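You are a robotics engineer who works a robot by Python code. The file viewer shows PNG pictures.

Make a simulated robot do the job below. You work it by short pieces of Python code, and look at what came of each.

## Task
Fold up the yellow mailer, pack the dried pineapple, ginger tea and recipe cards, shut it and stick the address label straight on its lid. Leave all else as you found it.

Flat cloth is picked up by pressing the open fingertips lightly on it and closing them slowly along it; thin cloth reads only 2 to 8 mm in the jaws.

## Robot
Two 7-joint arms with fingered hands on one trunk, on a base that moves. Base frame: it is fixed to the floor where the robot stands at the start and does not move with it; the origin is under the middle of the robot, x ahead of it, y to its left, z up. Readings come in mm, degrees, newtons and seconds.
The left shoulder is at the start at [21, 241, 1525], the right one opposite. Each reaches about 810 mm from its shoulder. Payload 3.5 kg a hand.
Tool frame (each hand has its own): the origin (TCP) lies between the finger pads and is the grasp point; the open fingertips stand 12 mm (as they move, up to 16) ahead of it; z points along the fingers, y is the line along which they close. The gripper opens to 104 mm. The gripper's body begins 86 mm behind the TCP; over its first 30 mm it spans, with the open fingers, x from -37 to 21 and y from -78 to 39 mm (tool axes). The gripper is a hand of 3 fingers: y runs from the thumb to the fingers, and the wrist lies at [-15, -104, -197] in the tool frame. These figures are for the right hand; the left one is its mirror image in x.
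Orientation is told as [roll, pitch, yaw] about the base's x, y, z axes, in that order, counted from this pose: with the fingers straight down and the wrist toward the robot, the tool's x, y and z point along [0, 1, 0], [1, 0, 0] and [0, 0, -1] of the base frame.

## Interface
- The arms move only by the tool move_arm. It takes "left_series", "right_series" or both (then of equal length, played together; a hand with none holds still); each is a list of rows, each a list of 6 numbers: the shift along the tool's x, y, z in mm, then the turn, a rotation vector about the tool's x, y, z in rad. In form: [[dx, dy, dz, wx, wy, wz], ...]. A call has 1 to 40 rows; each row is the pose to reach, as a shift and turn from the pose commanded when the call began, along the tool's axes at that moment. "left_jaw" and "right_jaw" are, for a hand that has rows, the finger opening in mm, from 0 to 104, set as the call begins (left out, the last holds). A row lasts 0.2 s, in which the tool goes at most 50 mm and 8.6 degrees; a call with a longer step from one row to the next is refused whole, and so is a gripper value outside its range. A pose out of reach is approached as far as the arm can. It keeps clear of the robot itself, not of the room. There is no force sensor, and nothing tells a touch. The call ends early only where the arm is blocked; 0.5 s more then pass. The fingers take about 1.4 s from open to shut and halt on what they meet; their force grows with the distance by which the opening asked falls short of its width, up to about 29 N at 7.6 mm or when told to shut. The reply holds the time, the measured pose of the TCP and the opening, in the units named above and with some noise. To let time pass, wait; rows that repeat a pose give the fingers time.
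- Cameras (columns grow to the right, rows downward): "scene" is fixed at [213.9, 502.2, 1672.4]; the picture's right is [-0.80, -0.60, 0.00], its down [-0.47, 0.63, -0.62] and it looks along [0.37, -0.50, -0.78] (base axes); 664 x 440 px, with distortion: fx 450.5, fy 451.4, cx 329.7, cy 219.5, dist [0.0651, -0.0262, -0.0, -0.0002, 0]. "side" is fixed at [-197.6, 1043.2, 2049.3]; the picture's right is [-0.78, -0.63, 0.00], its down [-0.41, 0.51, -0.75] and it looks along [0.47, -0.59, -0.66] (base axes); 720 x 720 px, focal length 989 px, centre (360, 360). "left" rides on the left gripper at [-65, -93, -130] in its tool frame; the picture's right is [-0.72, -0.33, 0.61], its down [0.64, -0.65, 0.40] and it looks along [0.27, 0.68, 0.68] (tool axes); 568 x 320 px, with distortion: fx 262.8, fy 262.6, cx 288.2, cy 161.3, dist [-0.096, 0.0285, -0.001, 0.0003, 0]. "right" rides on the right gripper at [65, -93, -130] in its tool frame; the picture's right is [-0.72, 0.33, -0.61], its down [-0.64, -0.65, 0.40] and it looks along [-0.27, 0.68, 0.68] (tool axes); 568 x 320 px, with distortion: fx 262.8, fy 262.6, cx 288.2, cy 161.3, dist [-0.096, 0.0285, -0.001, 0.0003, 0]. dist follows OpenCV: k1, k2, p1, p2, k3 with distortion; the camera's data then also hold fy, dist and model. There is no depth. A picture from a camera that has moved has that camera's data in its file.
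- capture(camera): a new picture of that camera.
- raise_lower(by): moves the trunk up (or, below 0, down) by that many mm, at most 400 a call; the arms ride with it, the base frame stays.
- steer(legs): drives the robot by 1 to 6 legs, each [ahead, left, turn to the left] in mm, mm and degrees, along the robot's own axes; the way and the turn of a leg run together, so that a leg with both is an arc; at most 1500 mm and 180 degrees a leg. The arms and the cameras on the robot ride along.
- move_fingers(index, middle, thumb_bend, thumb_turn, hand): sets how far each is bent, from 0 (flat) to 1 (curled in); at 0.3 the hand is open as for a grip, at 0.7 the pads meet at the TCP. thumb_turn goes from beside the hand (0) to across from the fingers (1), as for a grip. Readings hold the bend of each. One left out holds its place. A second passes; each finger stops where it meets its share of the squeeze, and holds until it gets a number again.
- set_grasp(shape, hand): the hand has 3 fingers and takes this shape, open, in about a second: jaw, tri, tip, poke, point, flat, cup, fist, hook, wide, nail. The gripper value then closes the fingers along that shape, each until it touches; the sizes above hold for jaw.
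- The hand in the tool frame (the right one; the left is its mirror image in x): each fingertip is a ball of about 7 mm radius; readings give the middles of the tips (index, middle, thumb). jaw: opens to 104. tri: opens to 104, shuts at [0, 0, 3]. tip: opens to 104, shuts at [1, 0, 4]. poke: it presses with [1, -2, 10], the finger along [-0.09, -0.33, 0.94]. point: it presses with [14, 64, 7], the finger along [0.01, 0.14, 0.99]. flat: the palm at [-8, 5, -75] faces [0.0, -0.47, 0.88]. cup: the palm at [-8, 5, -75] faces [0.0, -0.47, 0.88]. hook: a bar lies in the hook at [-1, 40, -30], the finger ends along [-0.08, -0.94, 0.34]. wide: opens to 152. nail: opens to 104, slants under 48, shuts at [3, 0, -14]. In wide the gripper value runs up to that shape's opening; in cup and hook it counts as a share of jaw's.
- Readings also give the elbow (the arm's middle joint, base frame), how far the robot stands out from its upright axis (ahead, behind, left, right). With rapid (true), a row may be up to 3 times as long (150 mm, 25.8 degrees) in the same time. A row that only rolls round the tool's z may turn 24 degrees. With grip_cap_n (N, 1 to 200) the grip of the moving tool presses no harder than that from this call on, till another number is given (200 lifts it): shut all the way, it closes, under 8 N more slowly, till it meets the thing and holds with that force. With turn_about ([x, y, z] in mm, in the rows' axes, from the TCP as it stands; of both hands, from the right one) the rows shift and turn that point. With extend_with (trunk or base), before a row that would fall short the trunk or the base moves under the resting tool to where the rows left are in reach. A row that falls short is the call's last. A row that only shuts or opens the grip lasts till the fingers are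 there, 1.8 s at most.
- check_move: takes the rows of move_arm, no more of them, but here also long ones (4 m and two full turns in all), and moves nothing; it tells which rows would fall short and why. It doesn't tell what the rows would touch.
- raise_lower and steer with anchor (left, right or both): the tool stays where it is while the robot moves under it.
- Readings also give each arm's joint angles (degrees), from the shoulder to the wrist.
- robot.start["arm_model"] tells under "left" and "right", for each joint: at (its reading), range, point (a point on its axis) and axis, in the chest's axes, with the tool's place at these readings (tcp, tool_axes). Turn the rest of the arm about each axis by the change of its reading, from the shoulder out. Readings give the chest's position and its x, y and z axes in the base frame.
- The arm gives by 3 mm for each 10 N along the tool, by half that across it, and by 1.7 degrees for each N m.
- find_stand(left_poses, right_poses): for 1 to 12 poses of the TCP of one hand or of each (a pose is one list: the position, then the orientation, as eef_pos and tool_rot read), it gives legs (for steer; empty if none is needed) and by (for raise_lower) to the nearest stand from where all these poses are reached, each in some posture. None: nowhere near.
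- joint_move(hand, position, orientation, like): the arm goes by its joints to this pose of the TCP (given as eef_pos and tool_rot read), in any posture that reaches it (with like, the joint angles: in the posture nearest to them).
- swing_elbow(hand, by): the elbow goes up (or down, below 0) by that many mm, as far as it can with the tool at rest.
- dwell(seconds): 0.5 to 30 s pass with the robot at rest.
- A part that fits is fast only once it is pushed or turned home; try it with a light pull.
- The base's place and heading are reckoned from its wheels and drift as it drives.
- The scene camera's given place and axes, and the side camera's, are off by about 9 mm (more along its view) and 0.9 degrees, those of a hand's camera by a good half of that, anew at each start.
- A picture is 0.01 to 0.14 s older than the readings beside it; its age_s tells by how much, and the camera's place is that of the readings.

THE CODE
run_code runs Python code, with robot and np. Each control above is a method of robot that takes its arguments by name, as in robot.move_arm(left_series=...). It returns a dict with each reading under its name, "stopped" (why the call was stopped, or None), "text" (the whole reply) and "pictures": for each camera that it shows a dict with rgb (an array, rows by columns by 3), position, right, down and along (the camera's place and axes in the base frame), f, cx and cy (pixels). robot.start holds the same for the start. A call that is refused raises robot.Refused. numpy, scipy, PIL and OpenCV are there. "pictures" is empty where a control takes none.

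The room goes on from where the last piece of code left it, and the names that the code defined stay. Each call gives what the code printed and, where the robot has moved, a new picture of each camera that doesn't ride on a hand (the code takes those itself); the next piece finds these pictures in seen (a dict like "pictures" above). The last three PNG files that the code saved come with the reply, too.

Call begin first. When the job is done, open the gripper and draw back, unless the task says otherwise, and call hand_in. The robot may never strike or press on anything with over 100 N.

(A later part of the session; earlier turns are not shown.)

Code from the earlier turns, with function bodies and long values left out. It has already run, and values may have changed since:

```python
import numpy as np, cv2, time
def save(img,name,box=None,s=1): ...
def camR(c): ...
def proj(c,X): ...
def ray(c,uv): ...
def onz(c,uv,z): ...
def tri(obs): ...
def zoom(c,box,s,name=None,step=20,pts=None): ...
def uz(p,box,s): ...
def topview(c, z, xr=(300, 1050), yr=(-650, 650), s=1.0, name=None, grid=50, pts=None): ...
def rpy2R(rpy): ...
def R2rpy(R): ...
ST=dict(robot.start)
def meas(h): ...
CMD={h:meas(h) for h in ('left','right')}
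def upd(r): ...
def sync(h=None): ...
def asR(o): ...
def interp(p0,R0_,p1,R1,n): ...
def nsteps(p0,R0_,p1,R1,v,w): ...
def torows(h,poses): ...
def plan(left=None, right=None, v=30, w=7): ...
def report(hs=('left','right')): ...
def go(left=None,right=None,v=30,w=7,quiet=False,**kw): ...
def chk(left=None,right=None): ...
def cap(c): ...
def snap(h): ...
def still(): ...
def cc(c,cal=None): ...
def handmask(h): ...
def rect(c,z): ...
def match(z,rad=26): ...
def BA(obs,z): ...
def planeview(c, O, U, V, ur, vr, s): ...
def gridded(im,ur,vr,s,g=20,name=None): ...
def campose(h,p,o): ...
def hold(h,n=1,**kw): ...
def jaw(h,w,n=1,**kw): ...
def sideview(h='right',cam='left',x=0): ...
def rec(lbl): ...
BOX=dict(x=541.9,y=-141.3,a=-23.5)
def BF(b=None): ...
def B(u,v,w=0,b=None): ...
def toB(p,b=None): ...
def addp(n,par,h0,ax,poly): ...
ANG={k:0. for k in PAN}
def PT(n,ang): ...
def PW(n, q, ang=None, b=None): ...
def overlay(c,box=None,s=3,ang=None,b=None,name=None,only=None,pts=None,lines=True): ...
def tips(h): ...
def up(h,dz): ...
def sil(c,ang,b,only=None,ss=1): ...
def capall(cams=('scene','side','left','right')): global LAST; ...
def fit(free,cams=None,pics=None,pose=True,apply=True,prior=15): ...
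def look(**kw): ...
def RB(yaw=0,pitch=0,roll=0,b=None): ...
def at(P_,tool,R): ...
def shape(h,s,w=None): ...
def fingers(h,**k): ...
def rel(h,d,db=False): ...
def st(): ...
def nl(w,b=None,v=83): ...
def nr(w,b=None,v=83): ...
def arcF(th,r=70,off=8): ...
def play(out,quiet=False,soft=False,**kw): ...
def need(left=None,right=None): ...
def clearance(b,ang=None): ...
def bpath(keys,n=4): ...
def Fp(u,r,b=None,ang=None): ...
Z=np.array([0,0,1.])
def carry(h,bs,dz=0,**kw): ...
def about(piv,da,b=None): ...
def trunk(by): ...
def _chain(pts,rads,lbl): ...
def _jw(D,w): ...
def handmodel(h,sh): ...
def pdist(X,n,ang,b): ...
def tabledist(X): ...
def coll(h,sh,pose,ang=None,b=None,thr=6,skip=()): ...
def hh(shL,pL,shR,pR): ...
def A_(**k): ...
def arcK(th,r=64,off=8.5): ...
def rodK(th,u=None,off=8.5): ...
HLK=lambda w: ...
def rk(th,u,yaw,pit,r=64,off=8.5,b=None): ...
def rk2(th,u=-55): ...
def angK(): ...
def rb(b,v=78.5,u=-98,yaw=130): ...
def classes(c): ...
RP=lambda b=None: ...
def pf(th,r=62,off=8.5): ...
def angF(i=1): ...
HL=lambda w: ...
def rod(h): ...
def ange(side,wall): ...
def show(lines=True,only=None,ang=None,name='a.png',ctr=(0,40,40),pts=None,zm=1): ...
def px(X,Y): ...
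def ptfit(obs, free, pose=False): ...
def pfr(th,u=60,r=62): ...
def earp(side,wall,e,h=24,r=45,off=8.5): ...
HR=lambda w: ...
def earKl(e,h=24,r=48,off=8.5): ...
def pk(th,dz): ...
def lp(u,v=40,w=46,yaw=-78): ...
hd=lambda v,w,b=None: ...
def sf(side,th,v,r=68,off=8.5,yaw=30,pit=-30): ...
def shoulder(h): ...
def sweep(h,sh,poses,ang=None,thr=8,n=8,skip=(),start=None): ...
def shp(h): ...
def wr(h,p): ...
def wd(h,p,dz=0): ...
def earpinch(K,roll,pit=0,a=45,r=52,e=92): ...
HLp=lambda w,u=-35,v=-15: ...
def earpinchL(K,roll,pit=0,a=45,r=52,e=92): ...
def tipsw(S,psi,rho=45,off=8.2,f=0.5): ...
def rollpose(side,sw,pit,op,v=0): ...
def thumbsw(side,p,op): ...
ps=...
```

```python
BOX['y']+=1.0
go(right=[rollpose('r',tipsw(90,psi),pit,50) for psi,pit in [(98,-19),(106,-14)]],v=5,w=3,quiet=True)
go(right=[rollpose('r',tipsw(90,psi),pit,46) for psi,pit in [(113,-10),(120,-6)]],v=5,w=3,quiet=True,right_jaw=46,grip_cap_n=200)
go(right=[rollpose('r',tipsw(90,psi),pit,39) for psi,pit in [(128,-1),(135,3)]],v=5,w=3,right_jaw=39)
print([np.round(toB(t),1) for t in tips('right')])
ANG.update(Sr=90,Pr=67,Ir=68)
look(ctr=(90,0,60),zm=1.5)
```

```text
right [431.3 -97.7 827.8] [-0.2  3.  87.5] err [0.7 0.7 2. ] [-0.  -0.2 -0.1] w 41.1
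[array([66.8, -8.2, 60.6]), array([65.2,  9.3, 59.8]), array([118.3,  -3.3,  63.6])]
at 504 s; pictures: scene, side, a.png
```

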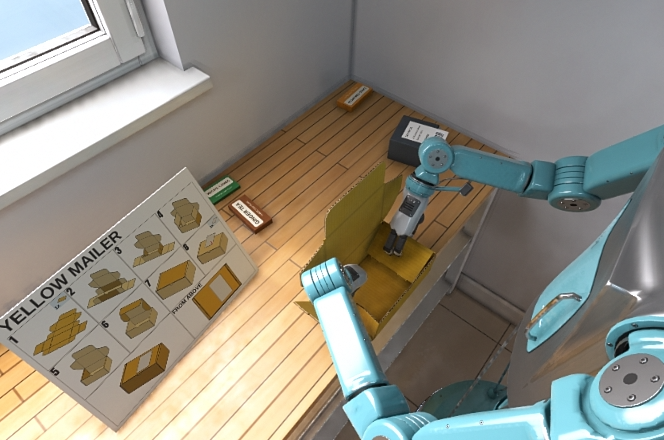

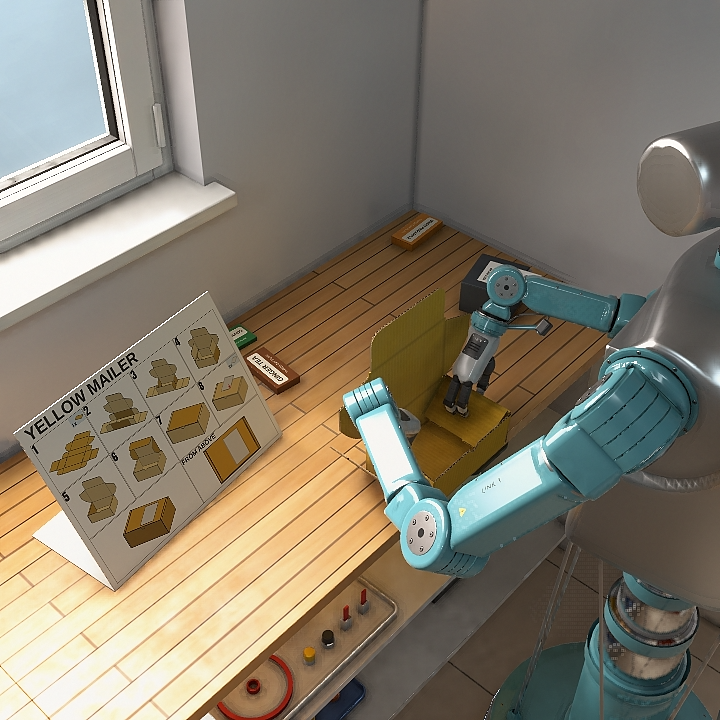

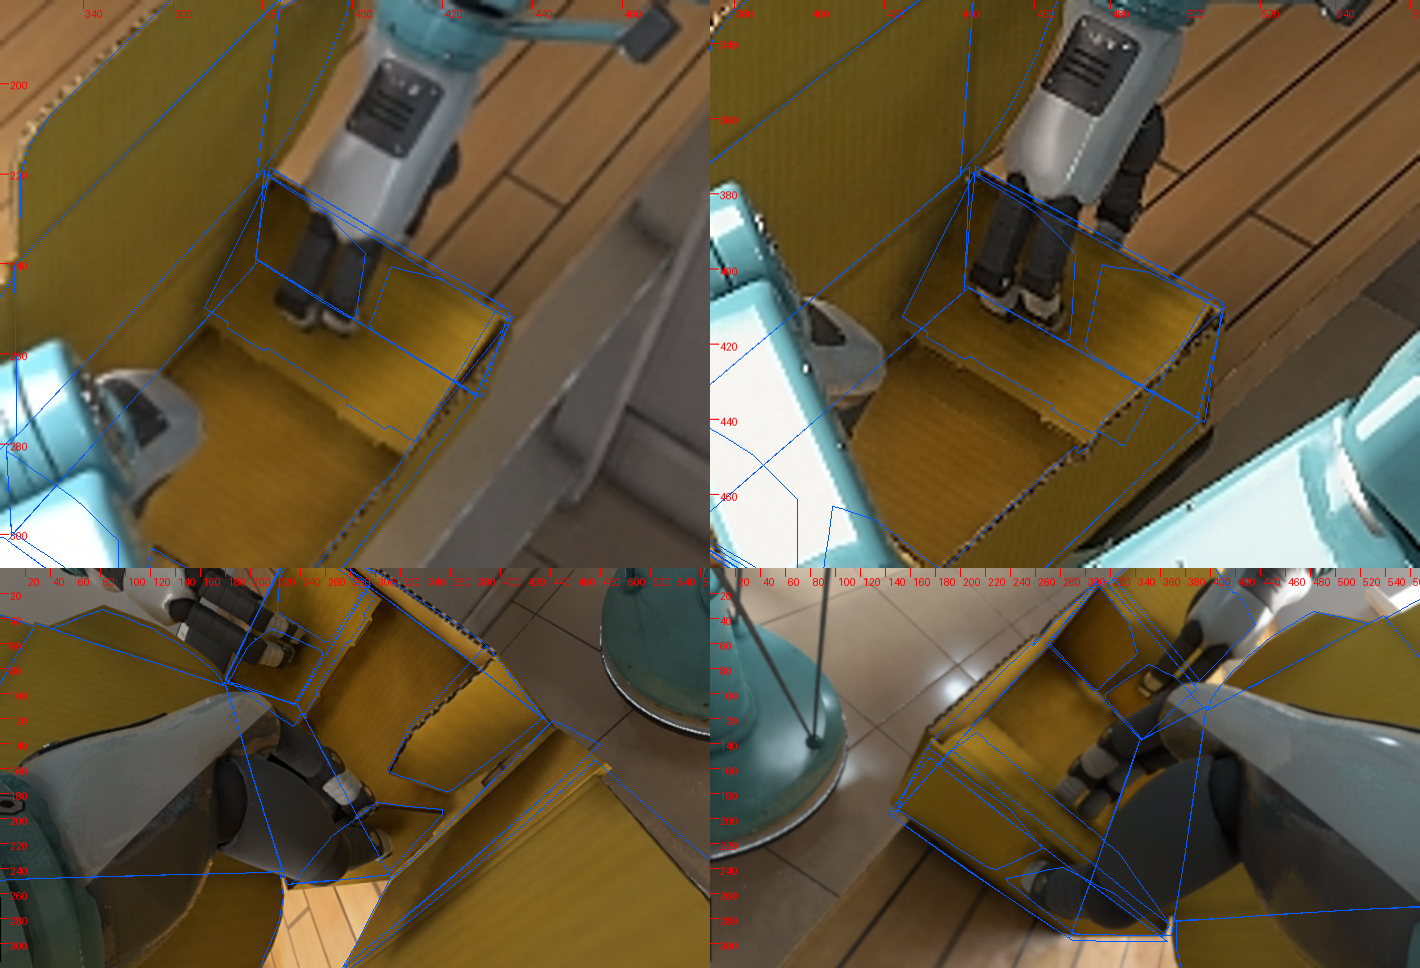

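```python
go(right=[rollpose('r',tipsw(90,psi),pit,34) for psi,pit in [(141,5),(146,7)]],v=4,w=3,quiet=True,right_jaw=34)
go(right=[rollpose('r',tipsw(90,psi),pit,27) for psi,pit in [(152,9),(157,10)]],v=4,w=3,quiet=True,right_jaw=27)
go(right=[rollpose('r',tipsw(90,psi),pit,20) for psi,pit in [(162,10),(167,10)]],v=4,w=3,right_jaw=20)
print([np.round(toB(t),1) for t in tips('right')])
ANG.update(Sr=90,Pr=88,Ir=78)
look(ctr=(90,0,40),zm=1.8)
```

```text
right [ 430.5 -104.8  816.6] [-0.4  9.7 87.5] err [0.3 2.4 7.2] [ 0.3 -0.4 -0.1] w 22.1
[array([83.7, -7.9, 47.1]), array([83.3,  8.5, 47.2]), array([115.1,  -1.6,  54.4])]
at 507 s; pictures: scene, side, a.png
```

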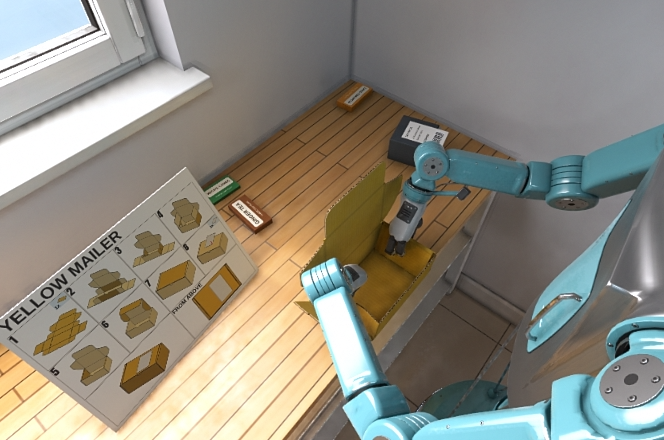

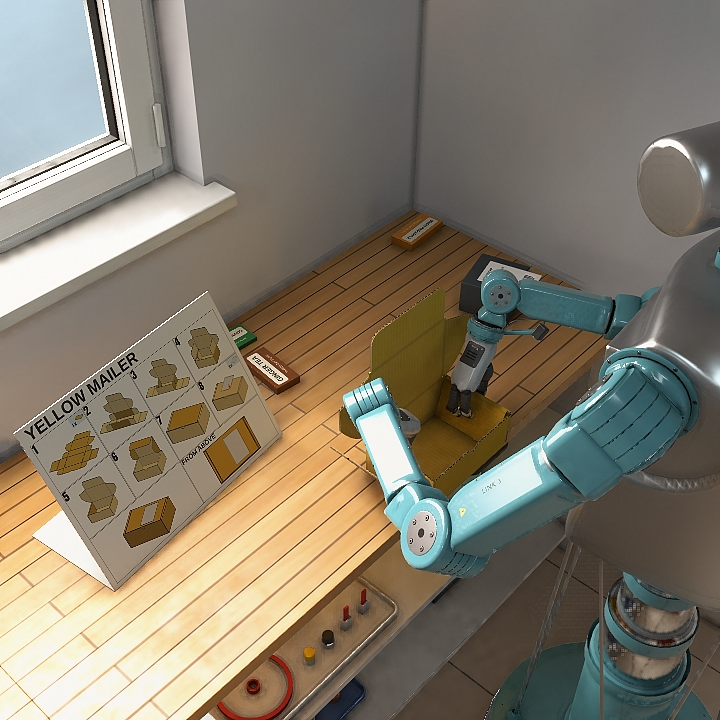

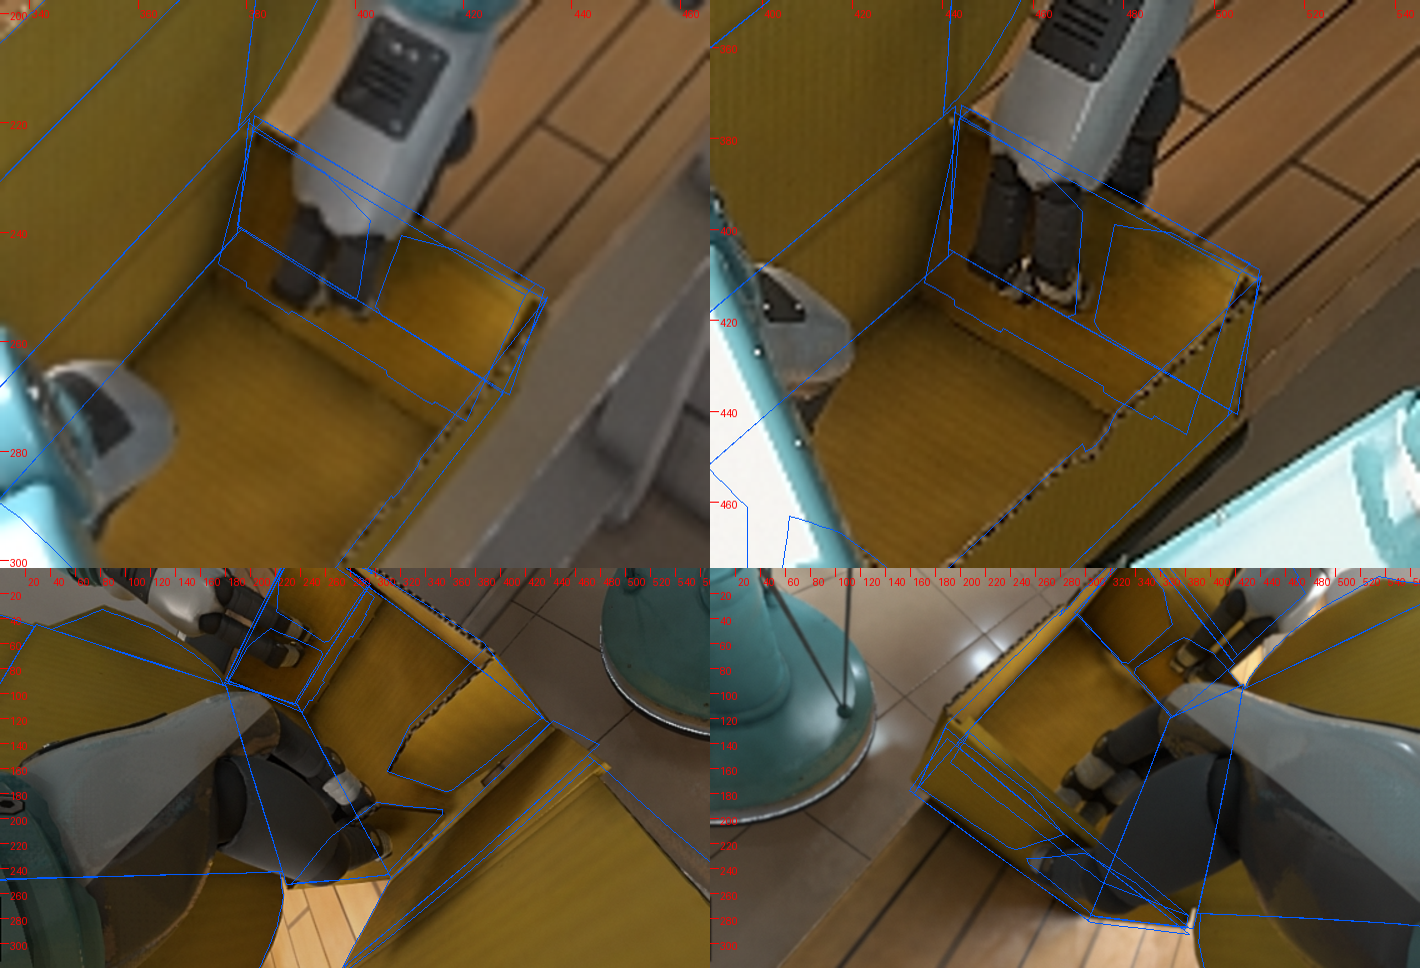

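```python
print(toB(CMD['right'][0]),toB(meas('right')[0]))
go(right=[rel('right',[2,0,8],db=True)],v=3)
print([np.round(toB(t),1) for t in tips('right')])
go(right=[rel('right',[3,0,0],db=True)],v=1.5,right_jaw=13)
print([np.round(toB(t),1) for t in tips('right')])
ANG.update(Sr=90,Pr=90,Ir=84)
look(ctr=(90,0,40),zm=1.8)
```

```text
[102.31289016  -2.5         46.09335277] [99.88644479 -2.30343145 53.3       ]
right [ 430.  -107.3  818.7] [-0.2  9.9 87.5] err [-0.1  1.9  1.3] [ 0.1 -0.2 -0.1] w 22.3
[array([85.2, -7.5, 48.2]), array([85.6,  8.6, 49.9]), array([118.3,  -2. ,  56.1])]
right [ 430.8 -111.8  818.6] [-0.2  9.7 87.5] err [0.8 0.4 1.2] [ 0.3 -0.2 -0.1] w 16.1
[array([92.9, -7. , 48.4]), array([91.3,  8.2, 49.2]), array([120.2,  -1.6,  55.8])]
at 509 s; pictures: scene, side, a.png
```

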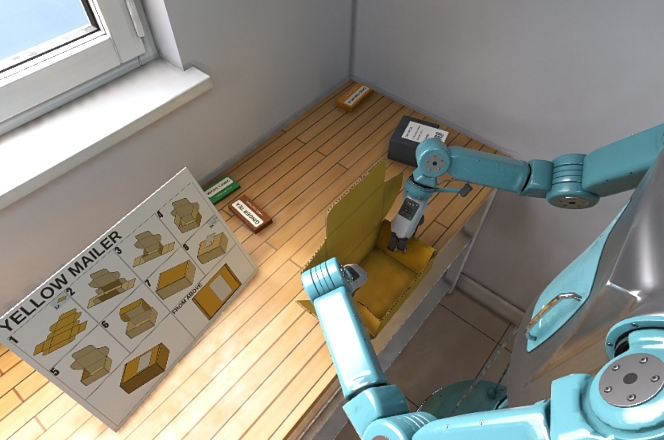

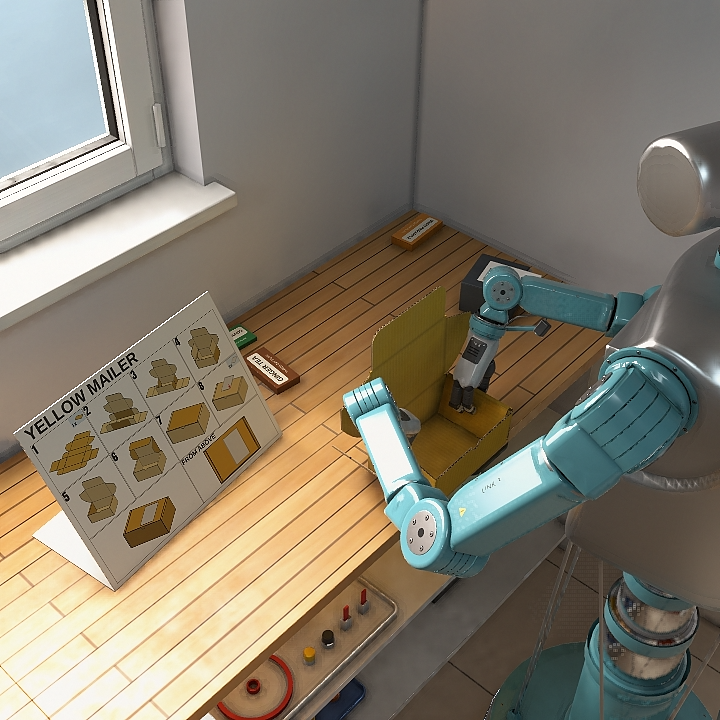

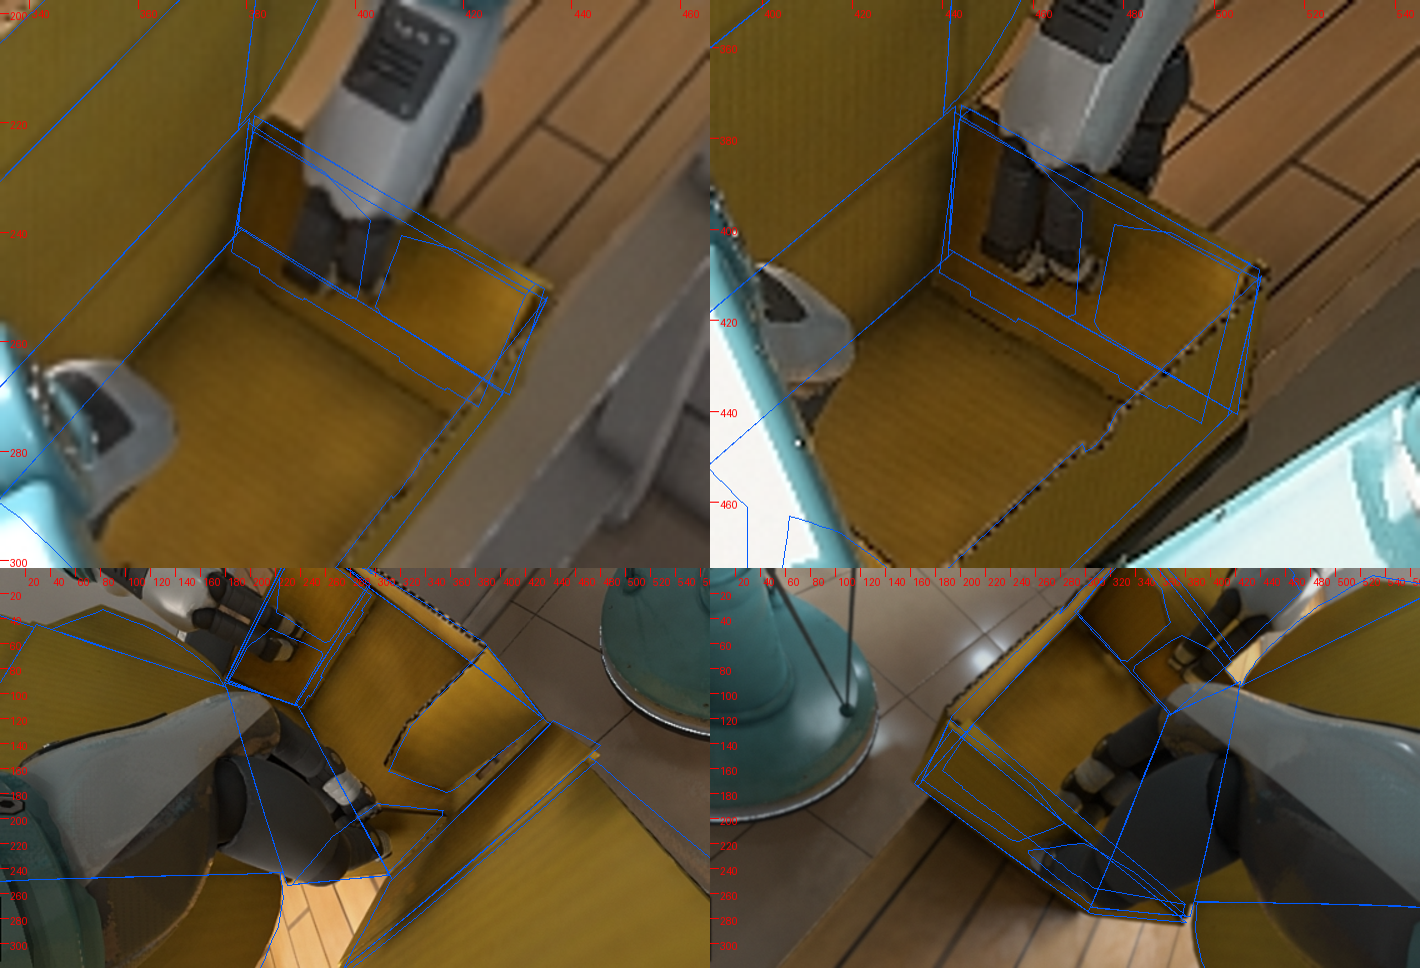

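```python
go(right=[rel('right',[0.5,0,0.5],db=True)],v=0.2,right_jaw=8,quiet=True); robot.dwell(seconds=0.5); still(); print(ST['right_grip_width'],[np.round(toB(t),1) for t in tips('right')])
jaw('right',0); robot.dwell(seconds=0.5); still(); print(ST['right_grip_width'],[np.round(toB(t),1) for t in tips('right')])
BOX['y']-=3.5
ANG.update(Sr=90,Pr=90,Ir=90)
look(ctr=(90,0,40),zm=1.8)
```

```text
11.5 [array([96.7, -8.6, 50.7]), array([96.8,  8.9, 52. ]), array([116.1,  -4. ,  54.2])]
8.0 [array([ 98.3, -10.5,  50.8]), array([97.3,  8.1, 51.7]), array([115.4,  -4.7,  55.7])]
at 513 s; pictures: scene, side, a.png
```

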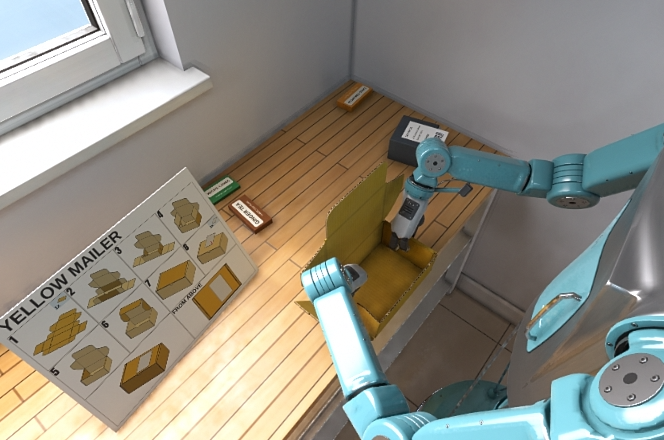

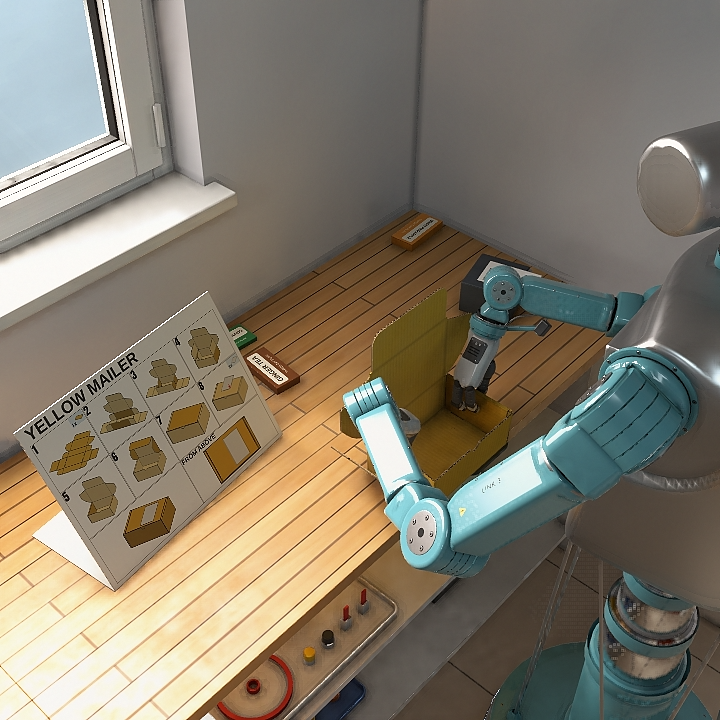

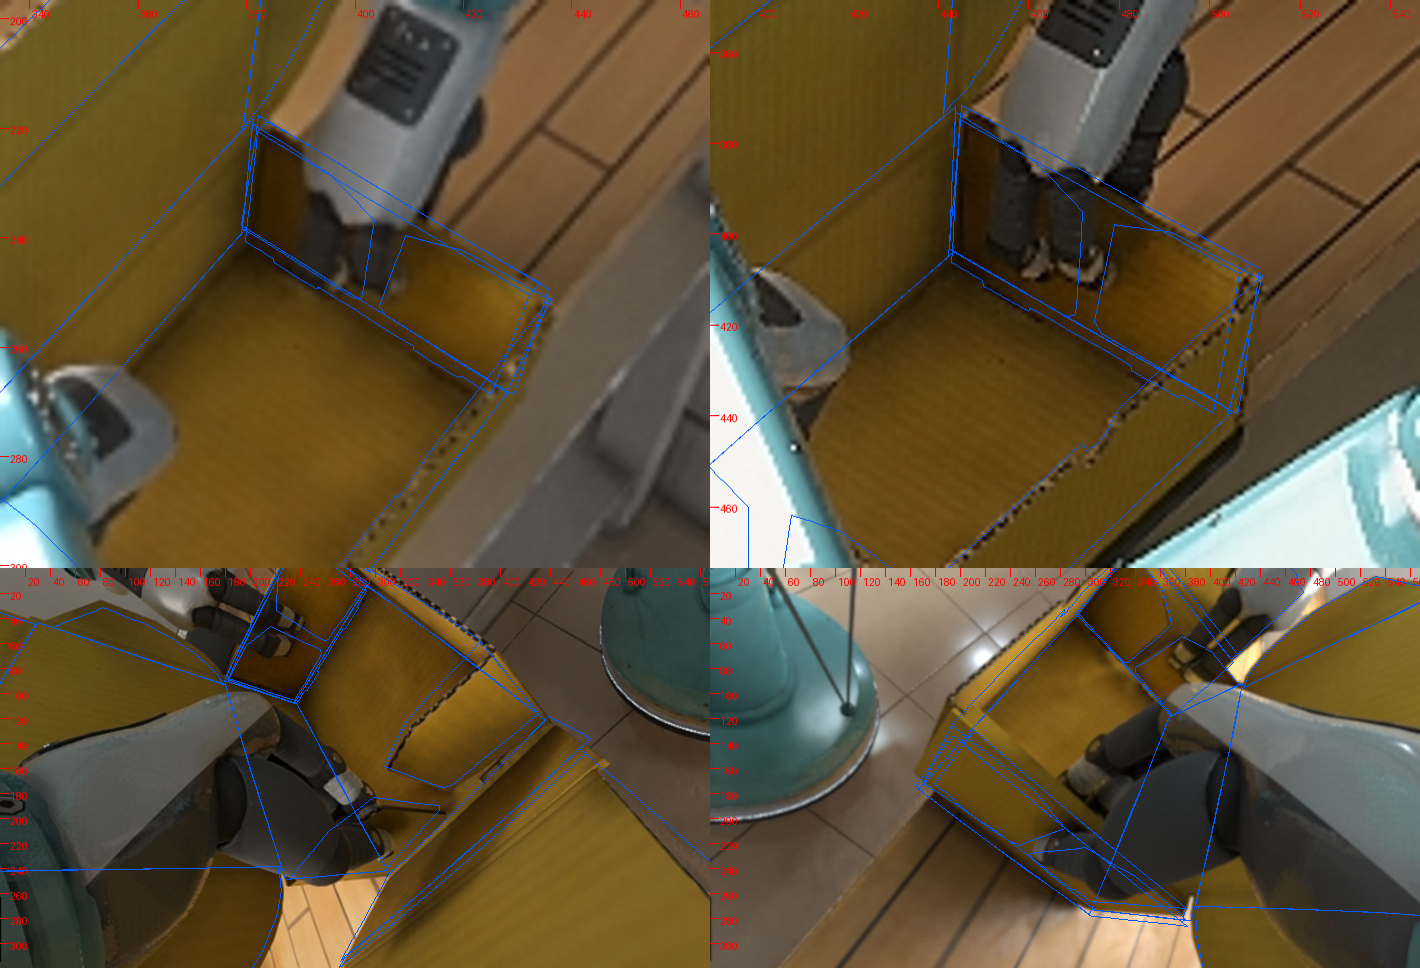

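```python
go(right=[rel('right',[0,0,-5],db=True)],v=2)
go(right=[rel('right',[0,0,4],db=True)],v=2,quiet=True)
jaw('right',16); print(ST['right_grip_width'])
jaw('right',40); print(ST['right_grip_width'])
look(ctr=(90,0,40),zm=1.8,lines=False)
```

```text
right [ 431.4 -111.6  815.7] [-0.3  9.8 87.3] err [1.4 1.1 2.8] [ 0.2 -0.3 -0.3] w 7.8
15.1
39.5
at 517 s; pictures: scene, side, a.png
```

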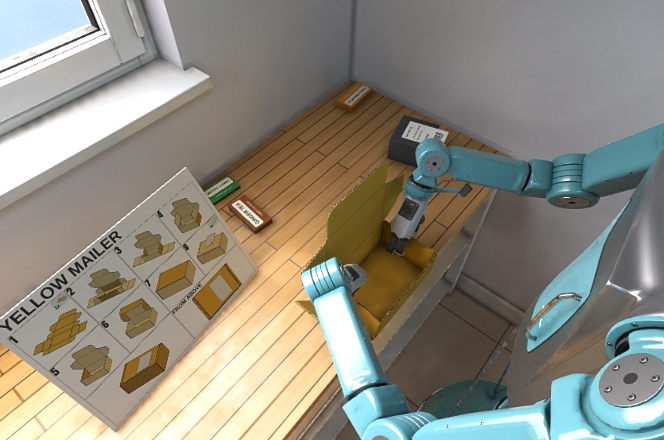

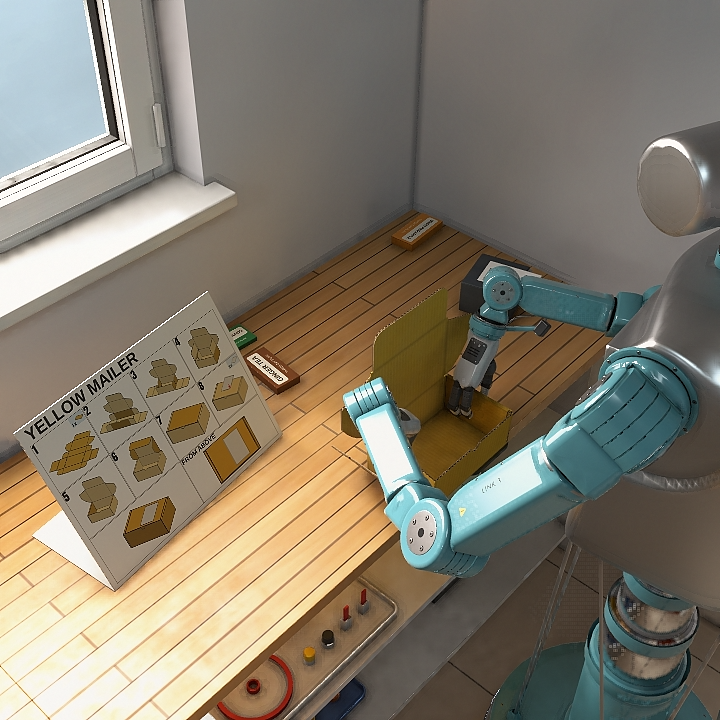

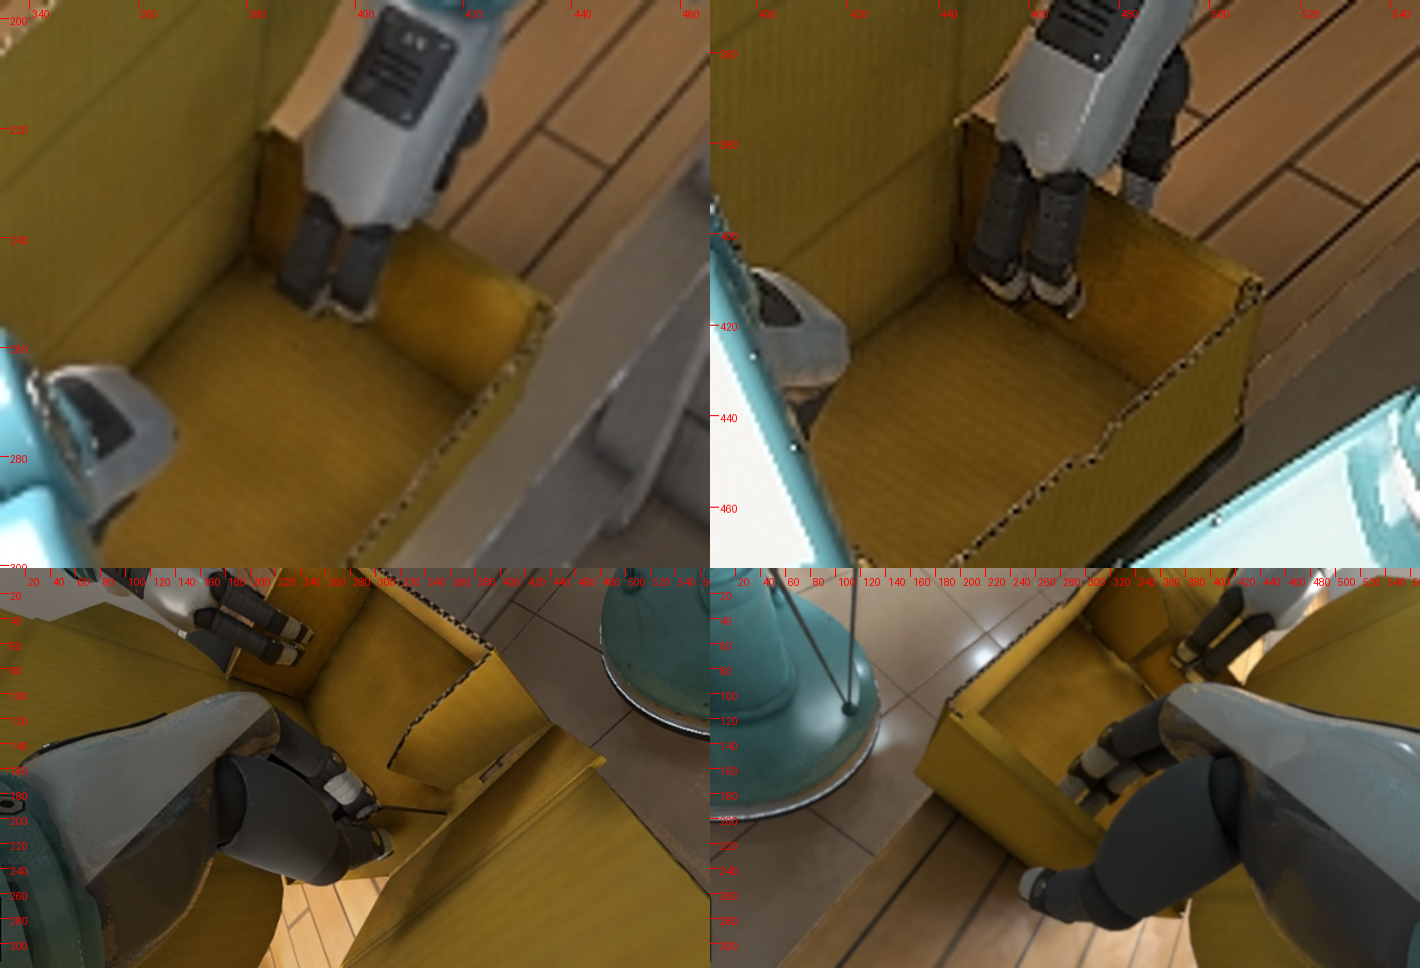

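```python
jaw('left',24)
p=CMD['left']
go(left=[(p[0]-asR(p[1])[:,2]*45+Z*10,p[1]),(B(-95,-30,150),RB(-90,6,10)),(B(-110,-20,195),RB(-90,0))],v=15,quiet=True)
l0=rollpose('l',tipsw(42,0),-38,50)
l2=(l0[0]+Z*110+ (B(-15,0,0)-B(0,0,0)),RB(-90,-30))
print(need(left=[l2,l0]),sweep('left',50,[l2,l0],thr=15),np.round(wr('left',l0)))
capall(); fit(['K','Sl'],pose=True,cams=['scene','side']); show(ctr=(0,0,60))
```

```text
['left hand would fall short: row 2 (row 2: the arm is stretched; short by 3.0 mm and 0.0 degrees; the last pose is in reach with the trunk moved by -100.0 mm; with extend_with the robot looks for a place from which the rows are in reach)']
False {'Il:ind2': (11, np.float64(1.5)), 'Il:mid2': (8, np.float64(1.5)), 'Il:ind1': (12, np.float64(1.62)), 'Il:mid1': (2, np.float64(1.75)), 'Il:mid0': (8, np.float64(2.0))} [468. 437. 921.]
fit {'x': 435.5, 'y': -3.9, 'a': -3.4} {'K': 88.2, 'Sl': 56.5} cost 165
at 521 s; pictures: scene, side, a.png
```

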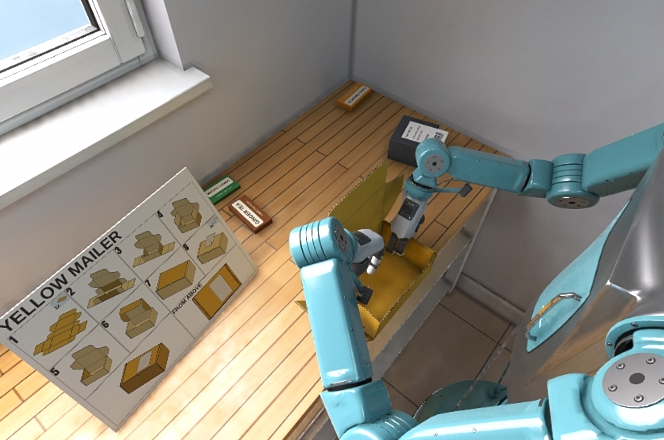

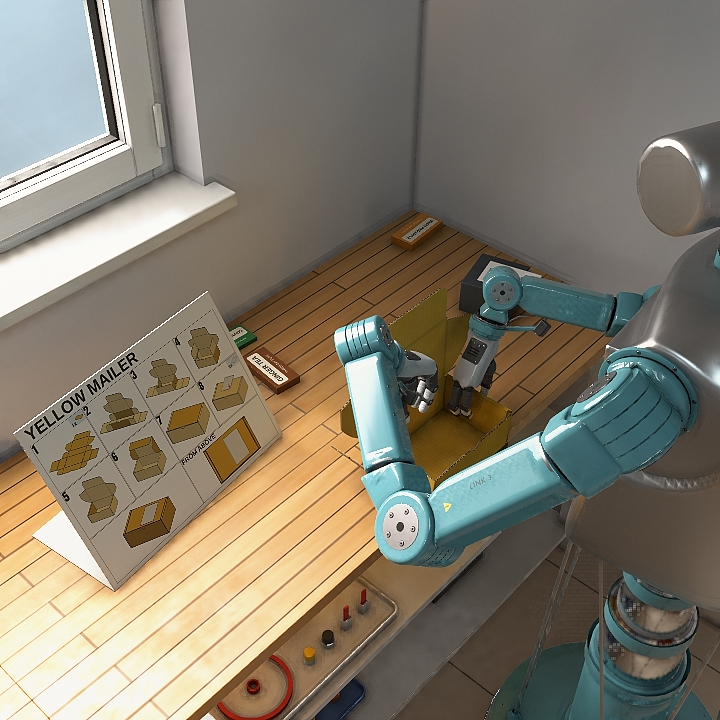

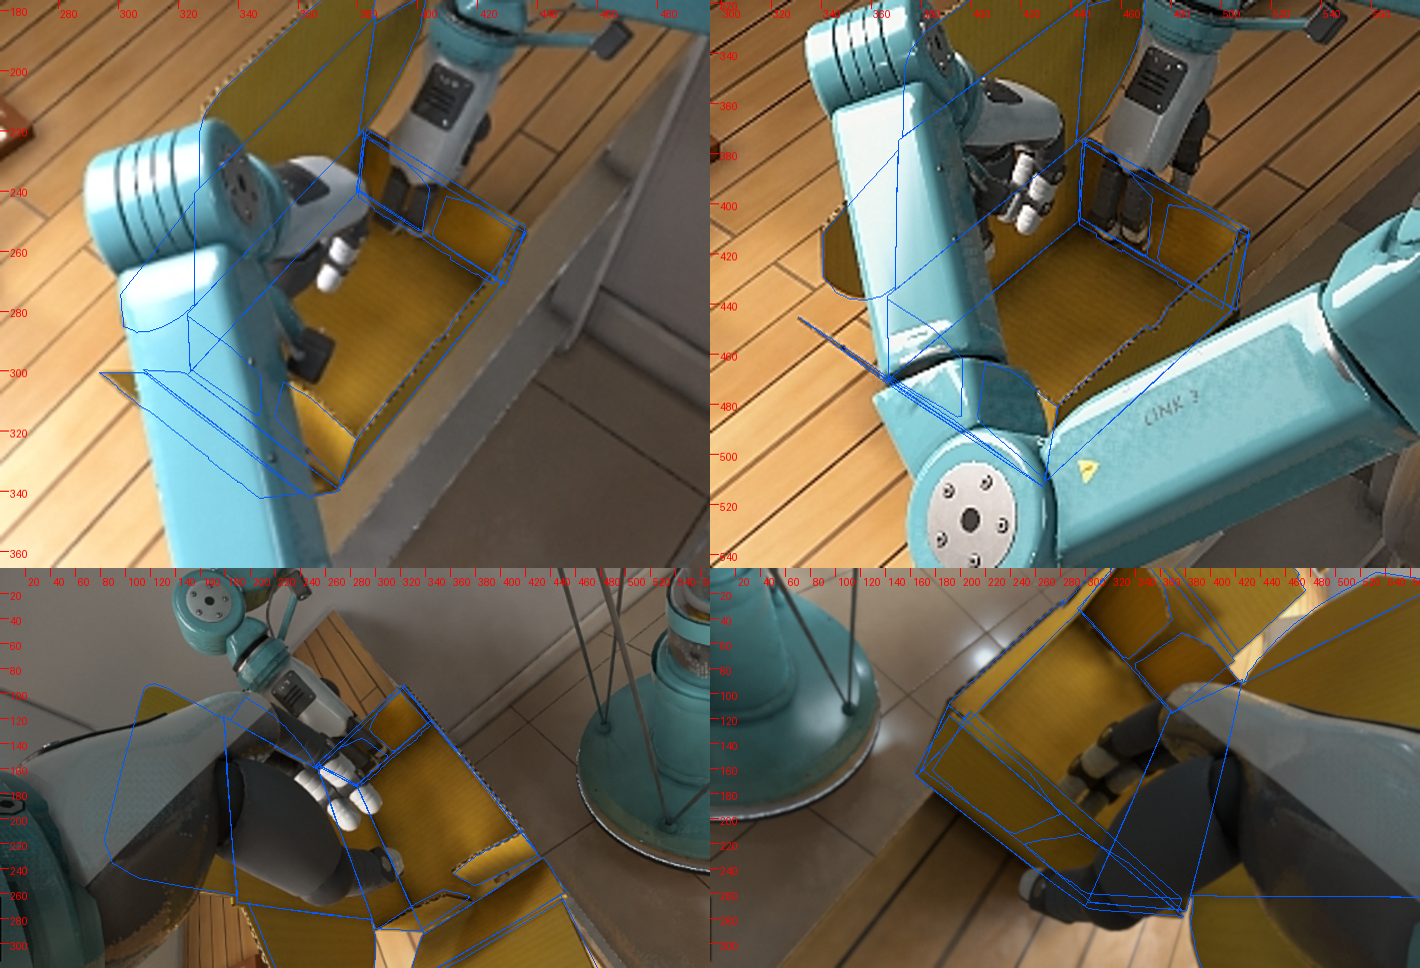

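```python
trunk(-40)
go(right=[(B(107.7,-5,55),RB(90,3))],v=8,quiet=True)
jaw('right',0,grip_cap_n=20); print(ST['right_grip_width'])
go(right=[rel('right',[0,0,-3],db=True)],v=2)
l0=rollpose('l',tipsw(42,0),-38,50)
l2=(l0[0]+Z*115+ (B(-25,0,0)-B(0,0,0)),RB(-90,-30))
print(need(left=[l2,l0]),sweep('left',50,[l2,l0],thr=15))
go(left=[l2],left_jaw=50,quiet=True); go(left=[l0],v=20)
capall(); fit(['Sl'],pose=True,cams=['scene','side']); show(ctr=(-70,0,70))
```

```text
stopped None [35.8, -0.1, 1242.0]
left [422.8 101.7 962.8] [  0.1   0.1 -92.2] err [ 1.3 -0.4  4.5] [ 0.1 -0.1  0.2] w 23.2
right [ 431.2 -111.8  818.7] [-0.2  9.9 87.5] err [1.2 0.9 1.8] [ 0.1 -0.2 -0.1] w 39.4
9.1
right [ 426.1 -108.8  818.8] [-0.5  2.8 86.4] err [2.  2.3 3.5] [ 0.2 -0.5 -0.2] w 6.9
True {'Il:mid2': (15, np.float64(1.5)), 'Il:mid1': (5, np.float64(1.75)), 'Il:mid0': (9, np.float64(2.0))}
left [449.4 238.4 831.8] [  0.2 -38.  -93.7] err [ 2.  -1.   2.5] [-0.  -0.2 -0.2] w 48.1
fit {'x': 434.7, 'y': -6.4, 'a': -3.0} {'Sl': 56.4} cost 246
at 529 s; pictures: scene, side, a.png
```

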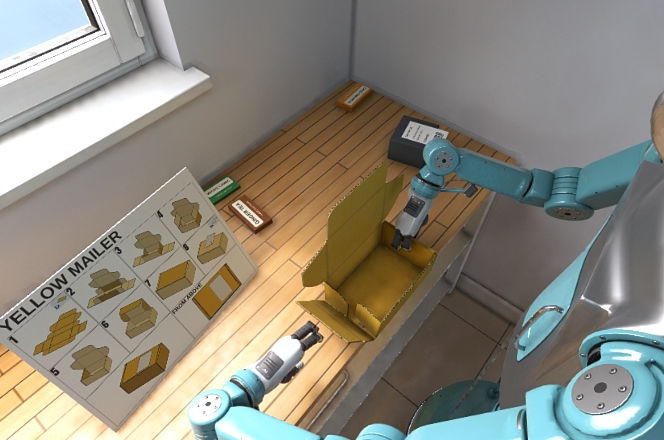

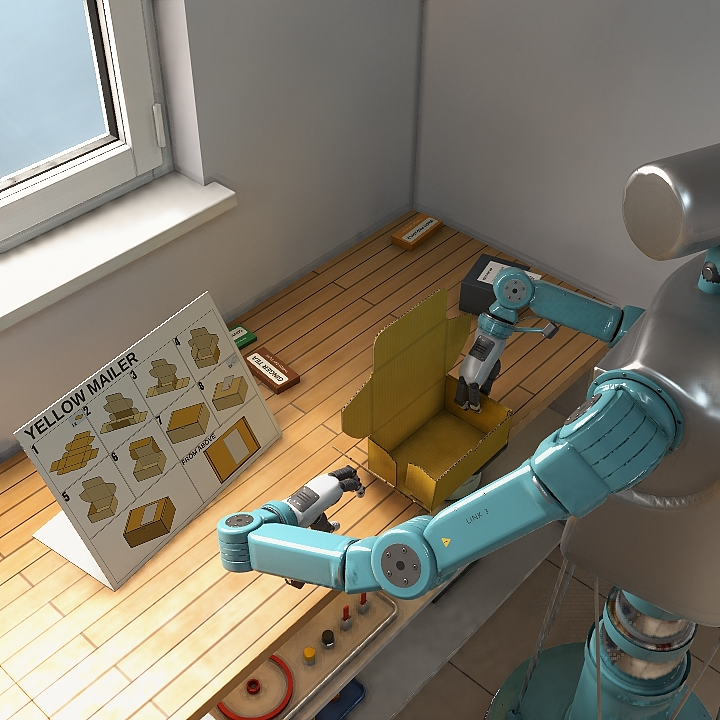

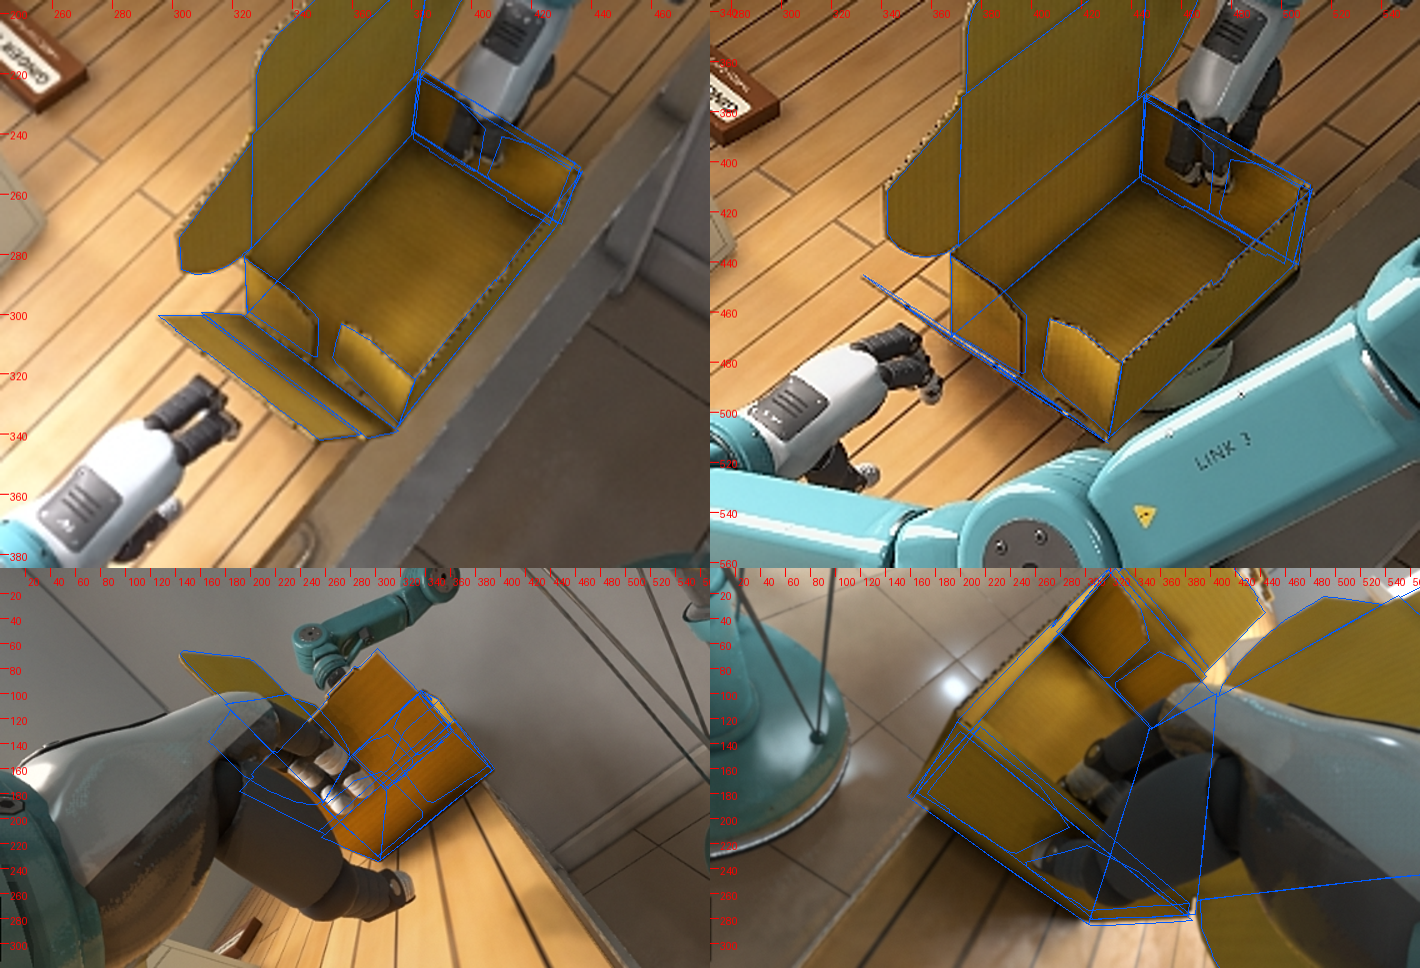

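```python
ps=[rollpose('l',tipsw(S,psi),pit,50) for S,psi,pit in [(50,0,-38),(58,0,-38),(66,0,-38),(75,4,-38),(84,10,-40),(90,20,-42),(90,32,-42)]]
go(left=ps,v=7,grip_cap_n=200)
ps=[rollpose('l',tipsw(S,psi),pit,50) for S,psi,pit in [(90,42,-42),(90,52,-42),(90,62,-39),(90,72,-35),(90,81,-30),(90,90,-24)]]
go(left=ps,v=6,w=4)
print([np.round(toB(t),1) for t in tips('left')])
ANG.update(Sl=90,Pl=45,Il=45)
look(ctr=(-70,0,70),zm=1.5)
```

```text
left [439.4 113.7 877.9] [  0.  -41.7 -93. ] err [1.1 1.1 3.2] [ 0.3 -0.  -0. ] w 50.4
left [438.5  86.5 851.8] [  0.5 -23.9 -93.1] err [1.6 0.7 4.2] [ 0.1 -0.5  0.1] w 50.3
[array([-62. ,  -7.2,  97.2]), array([-61.4,   9.7,  98.6]), array([-121.9,   -0.4,   72.9])]
at 538 s; pictures: scene, side, a.png
```

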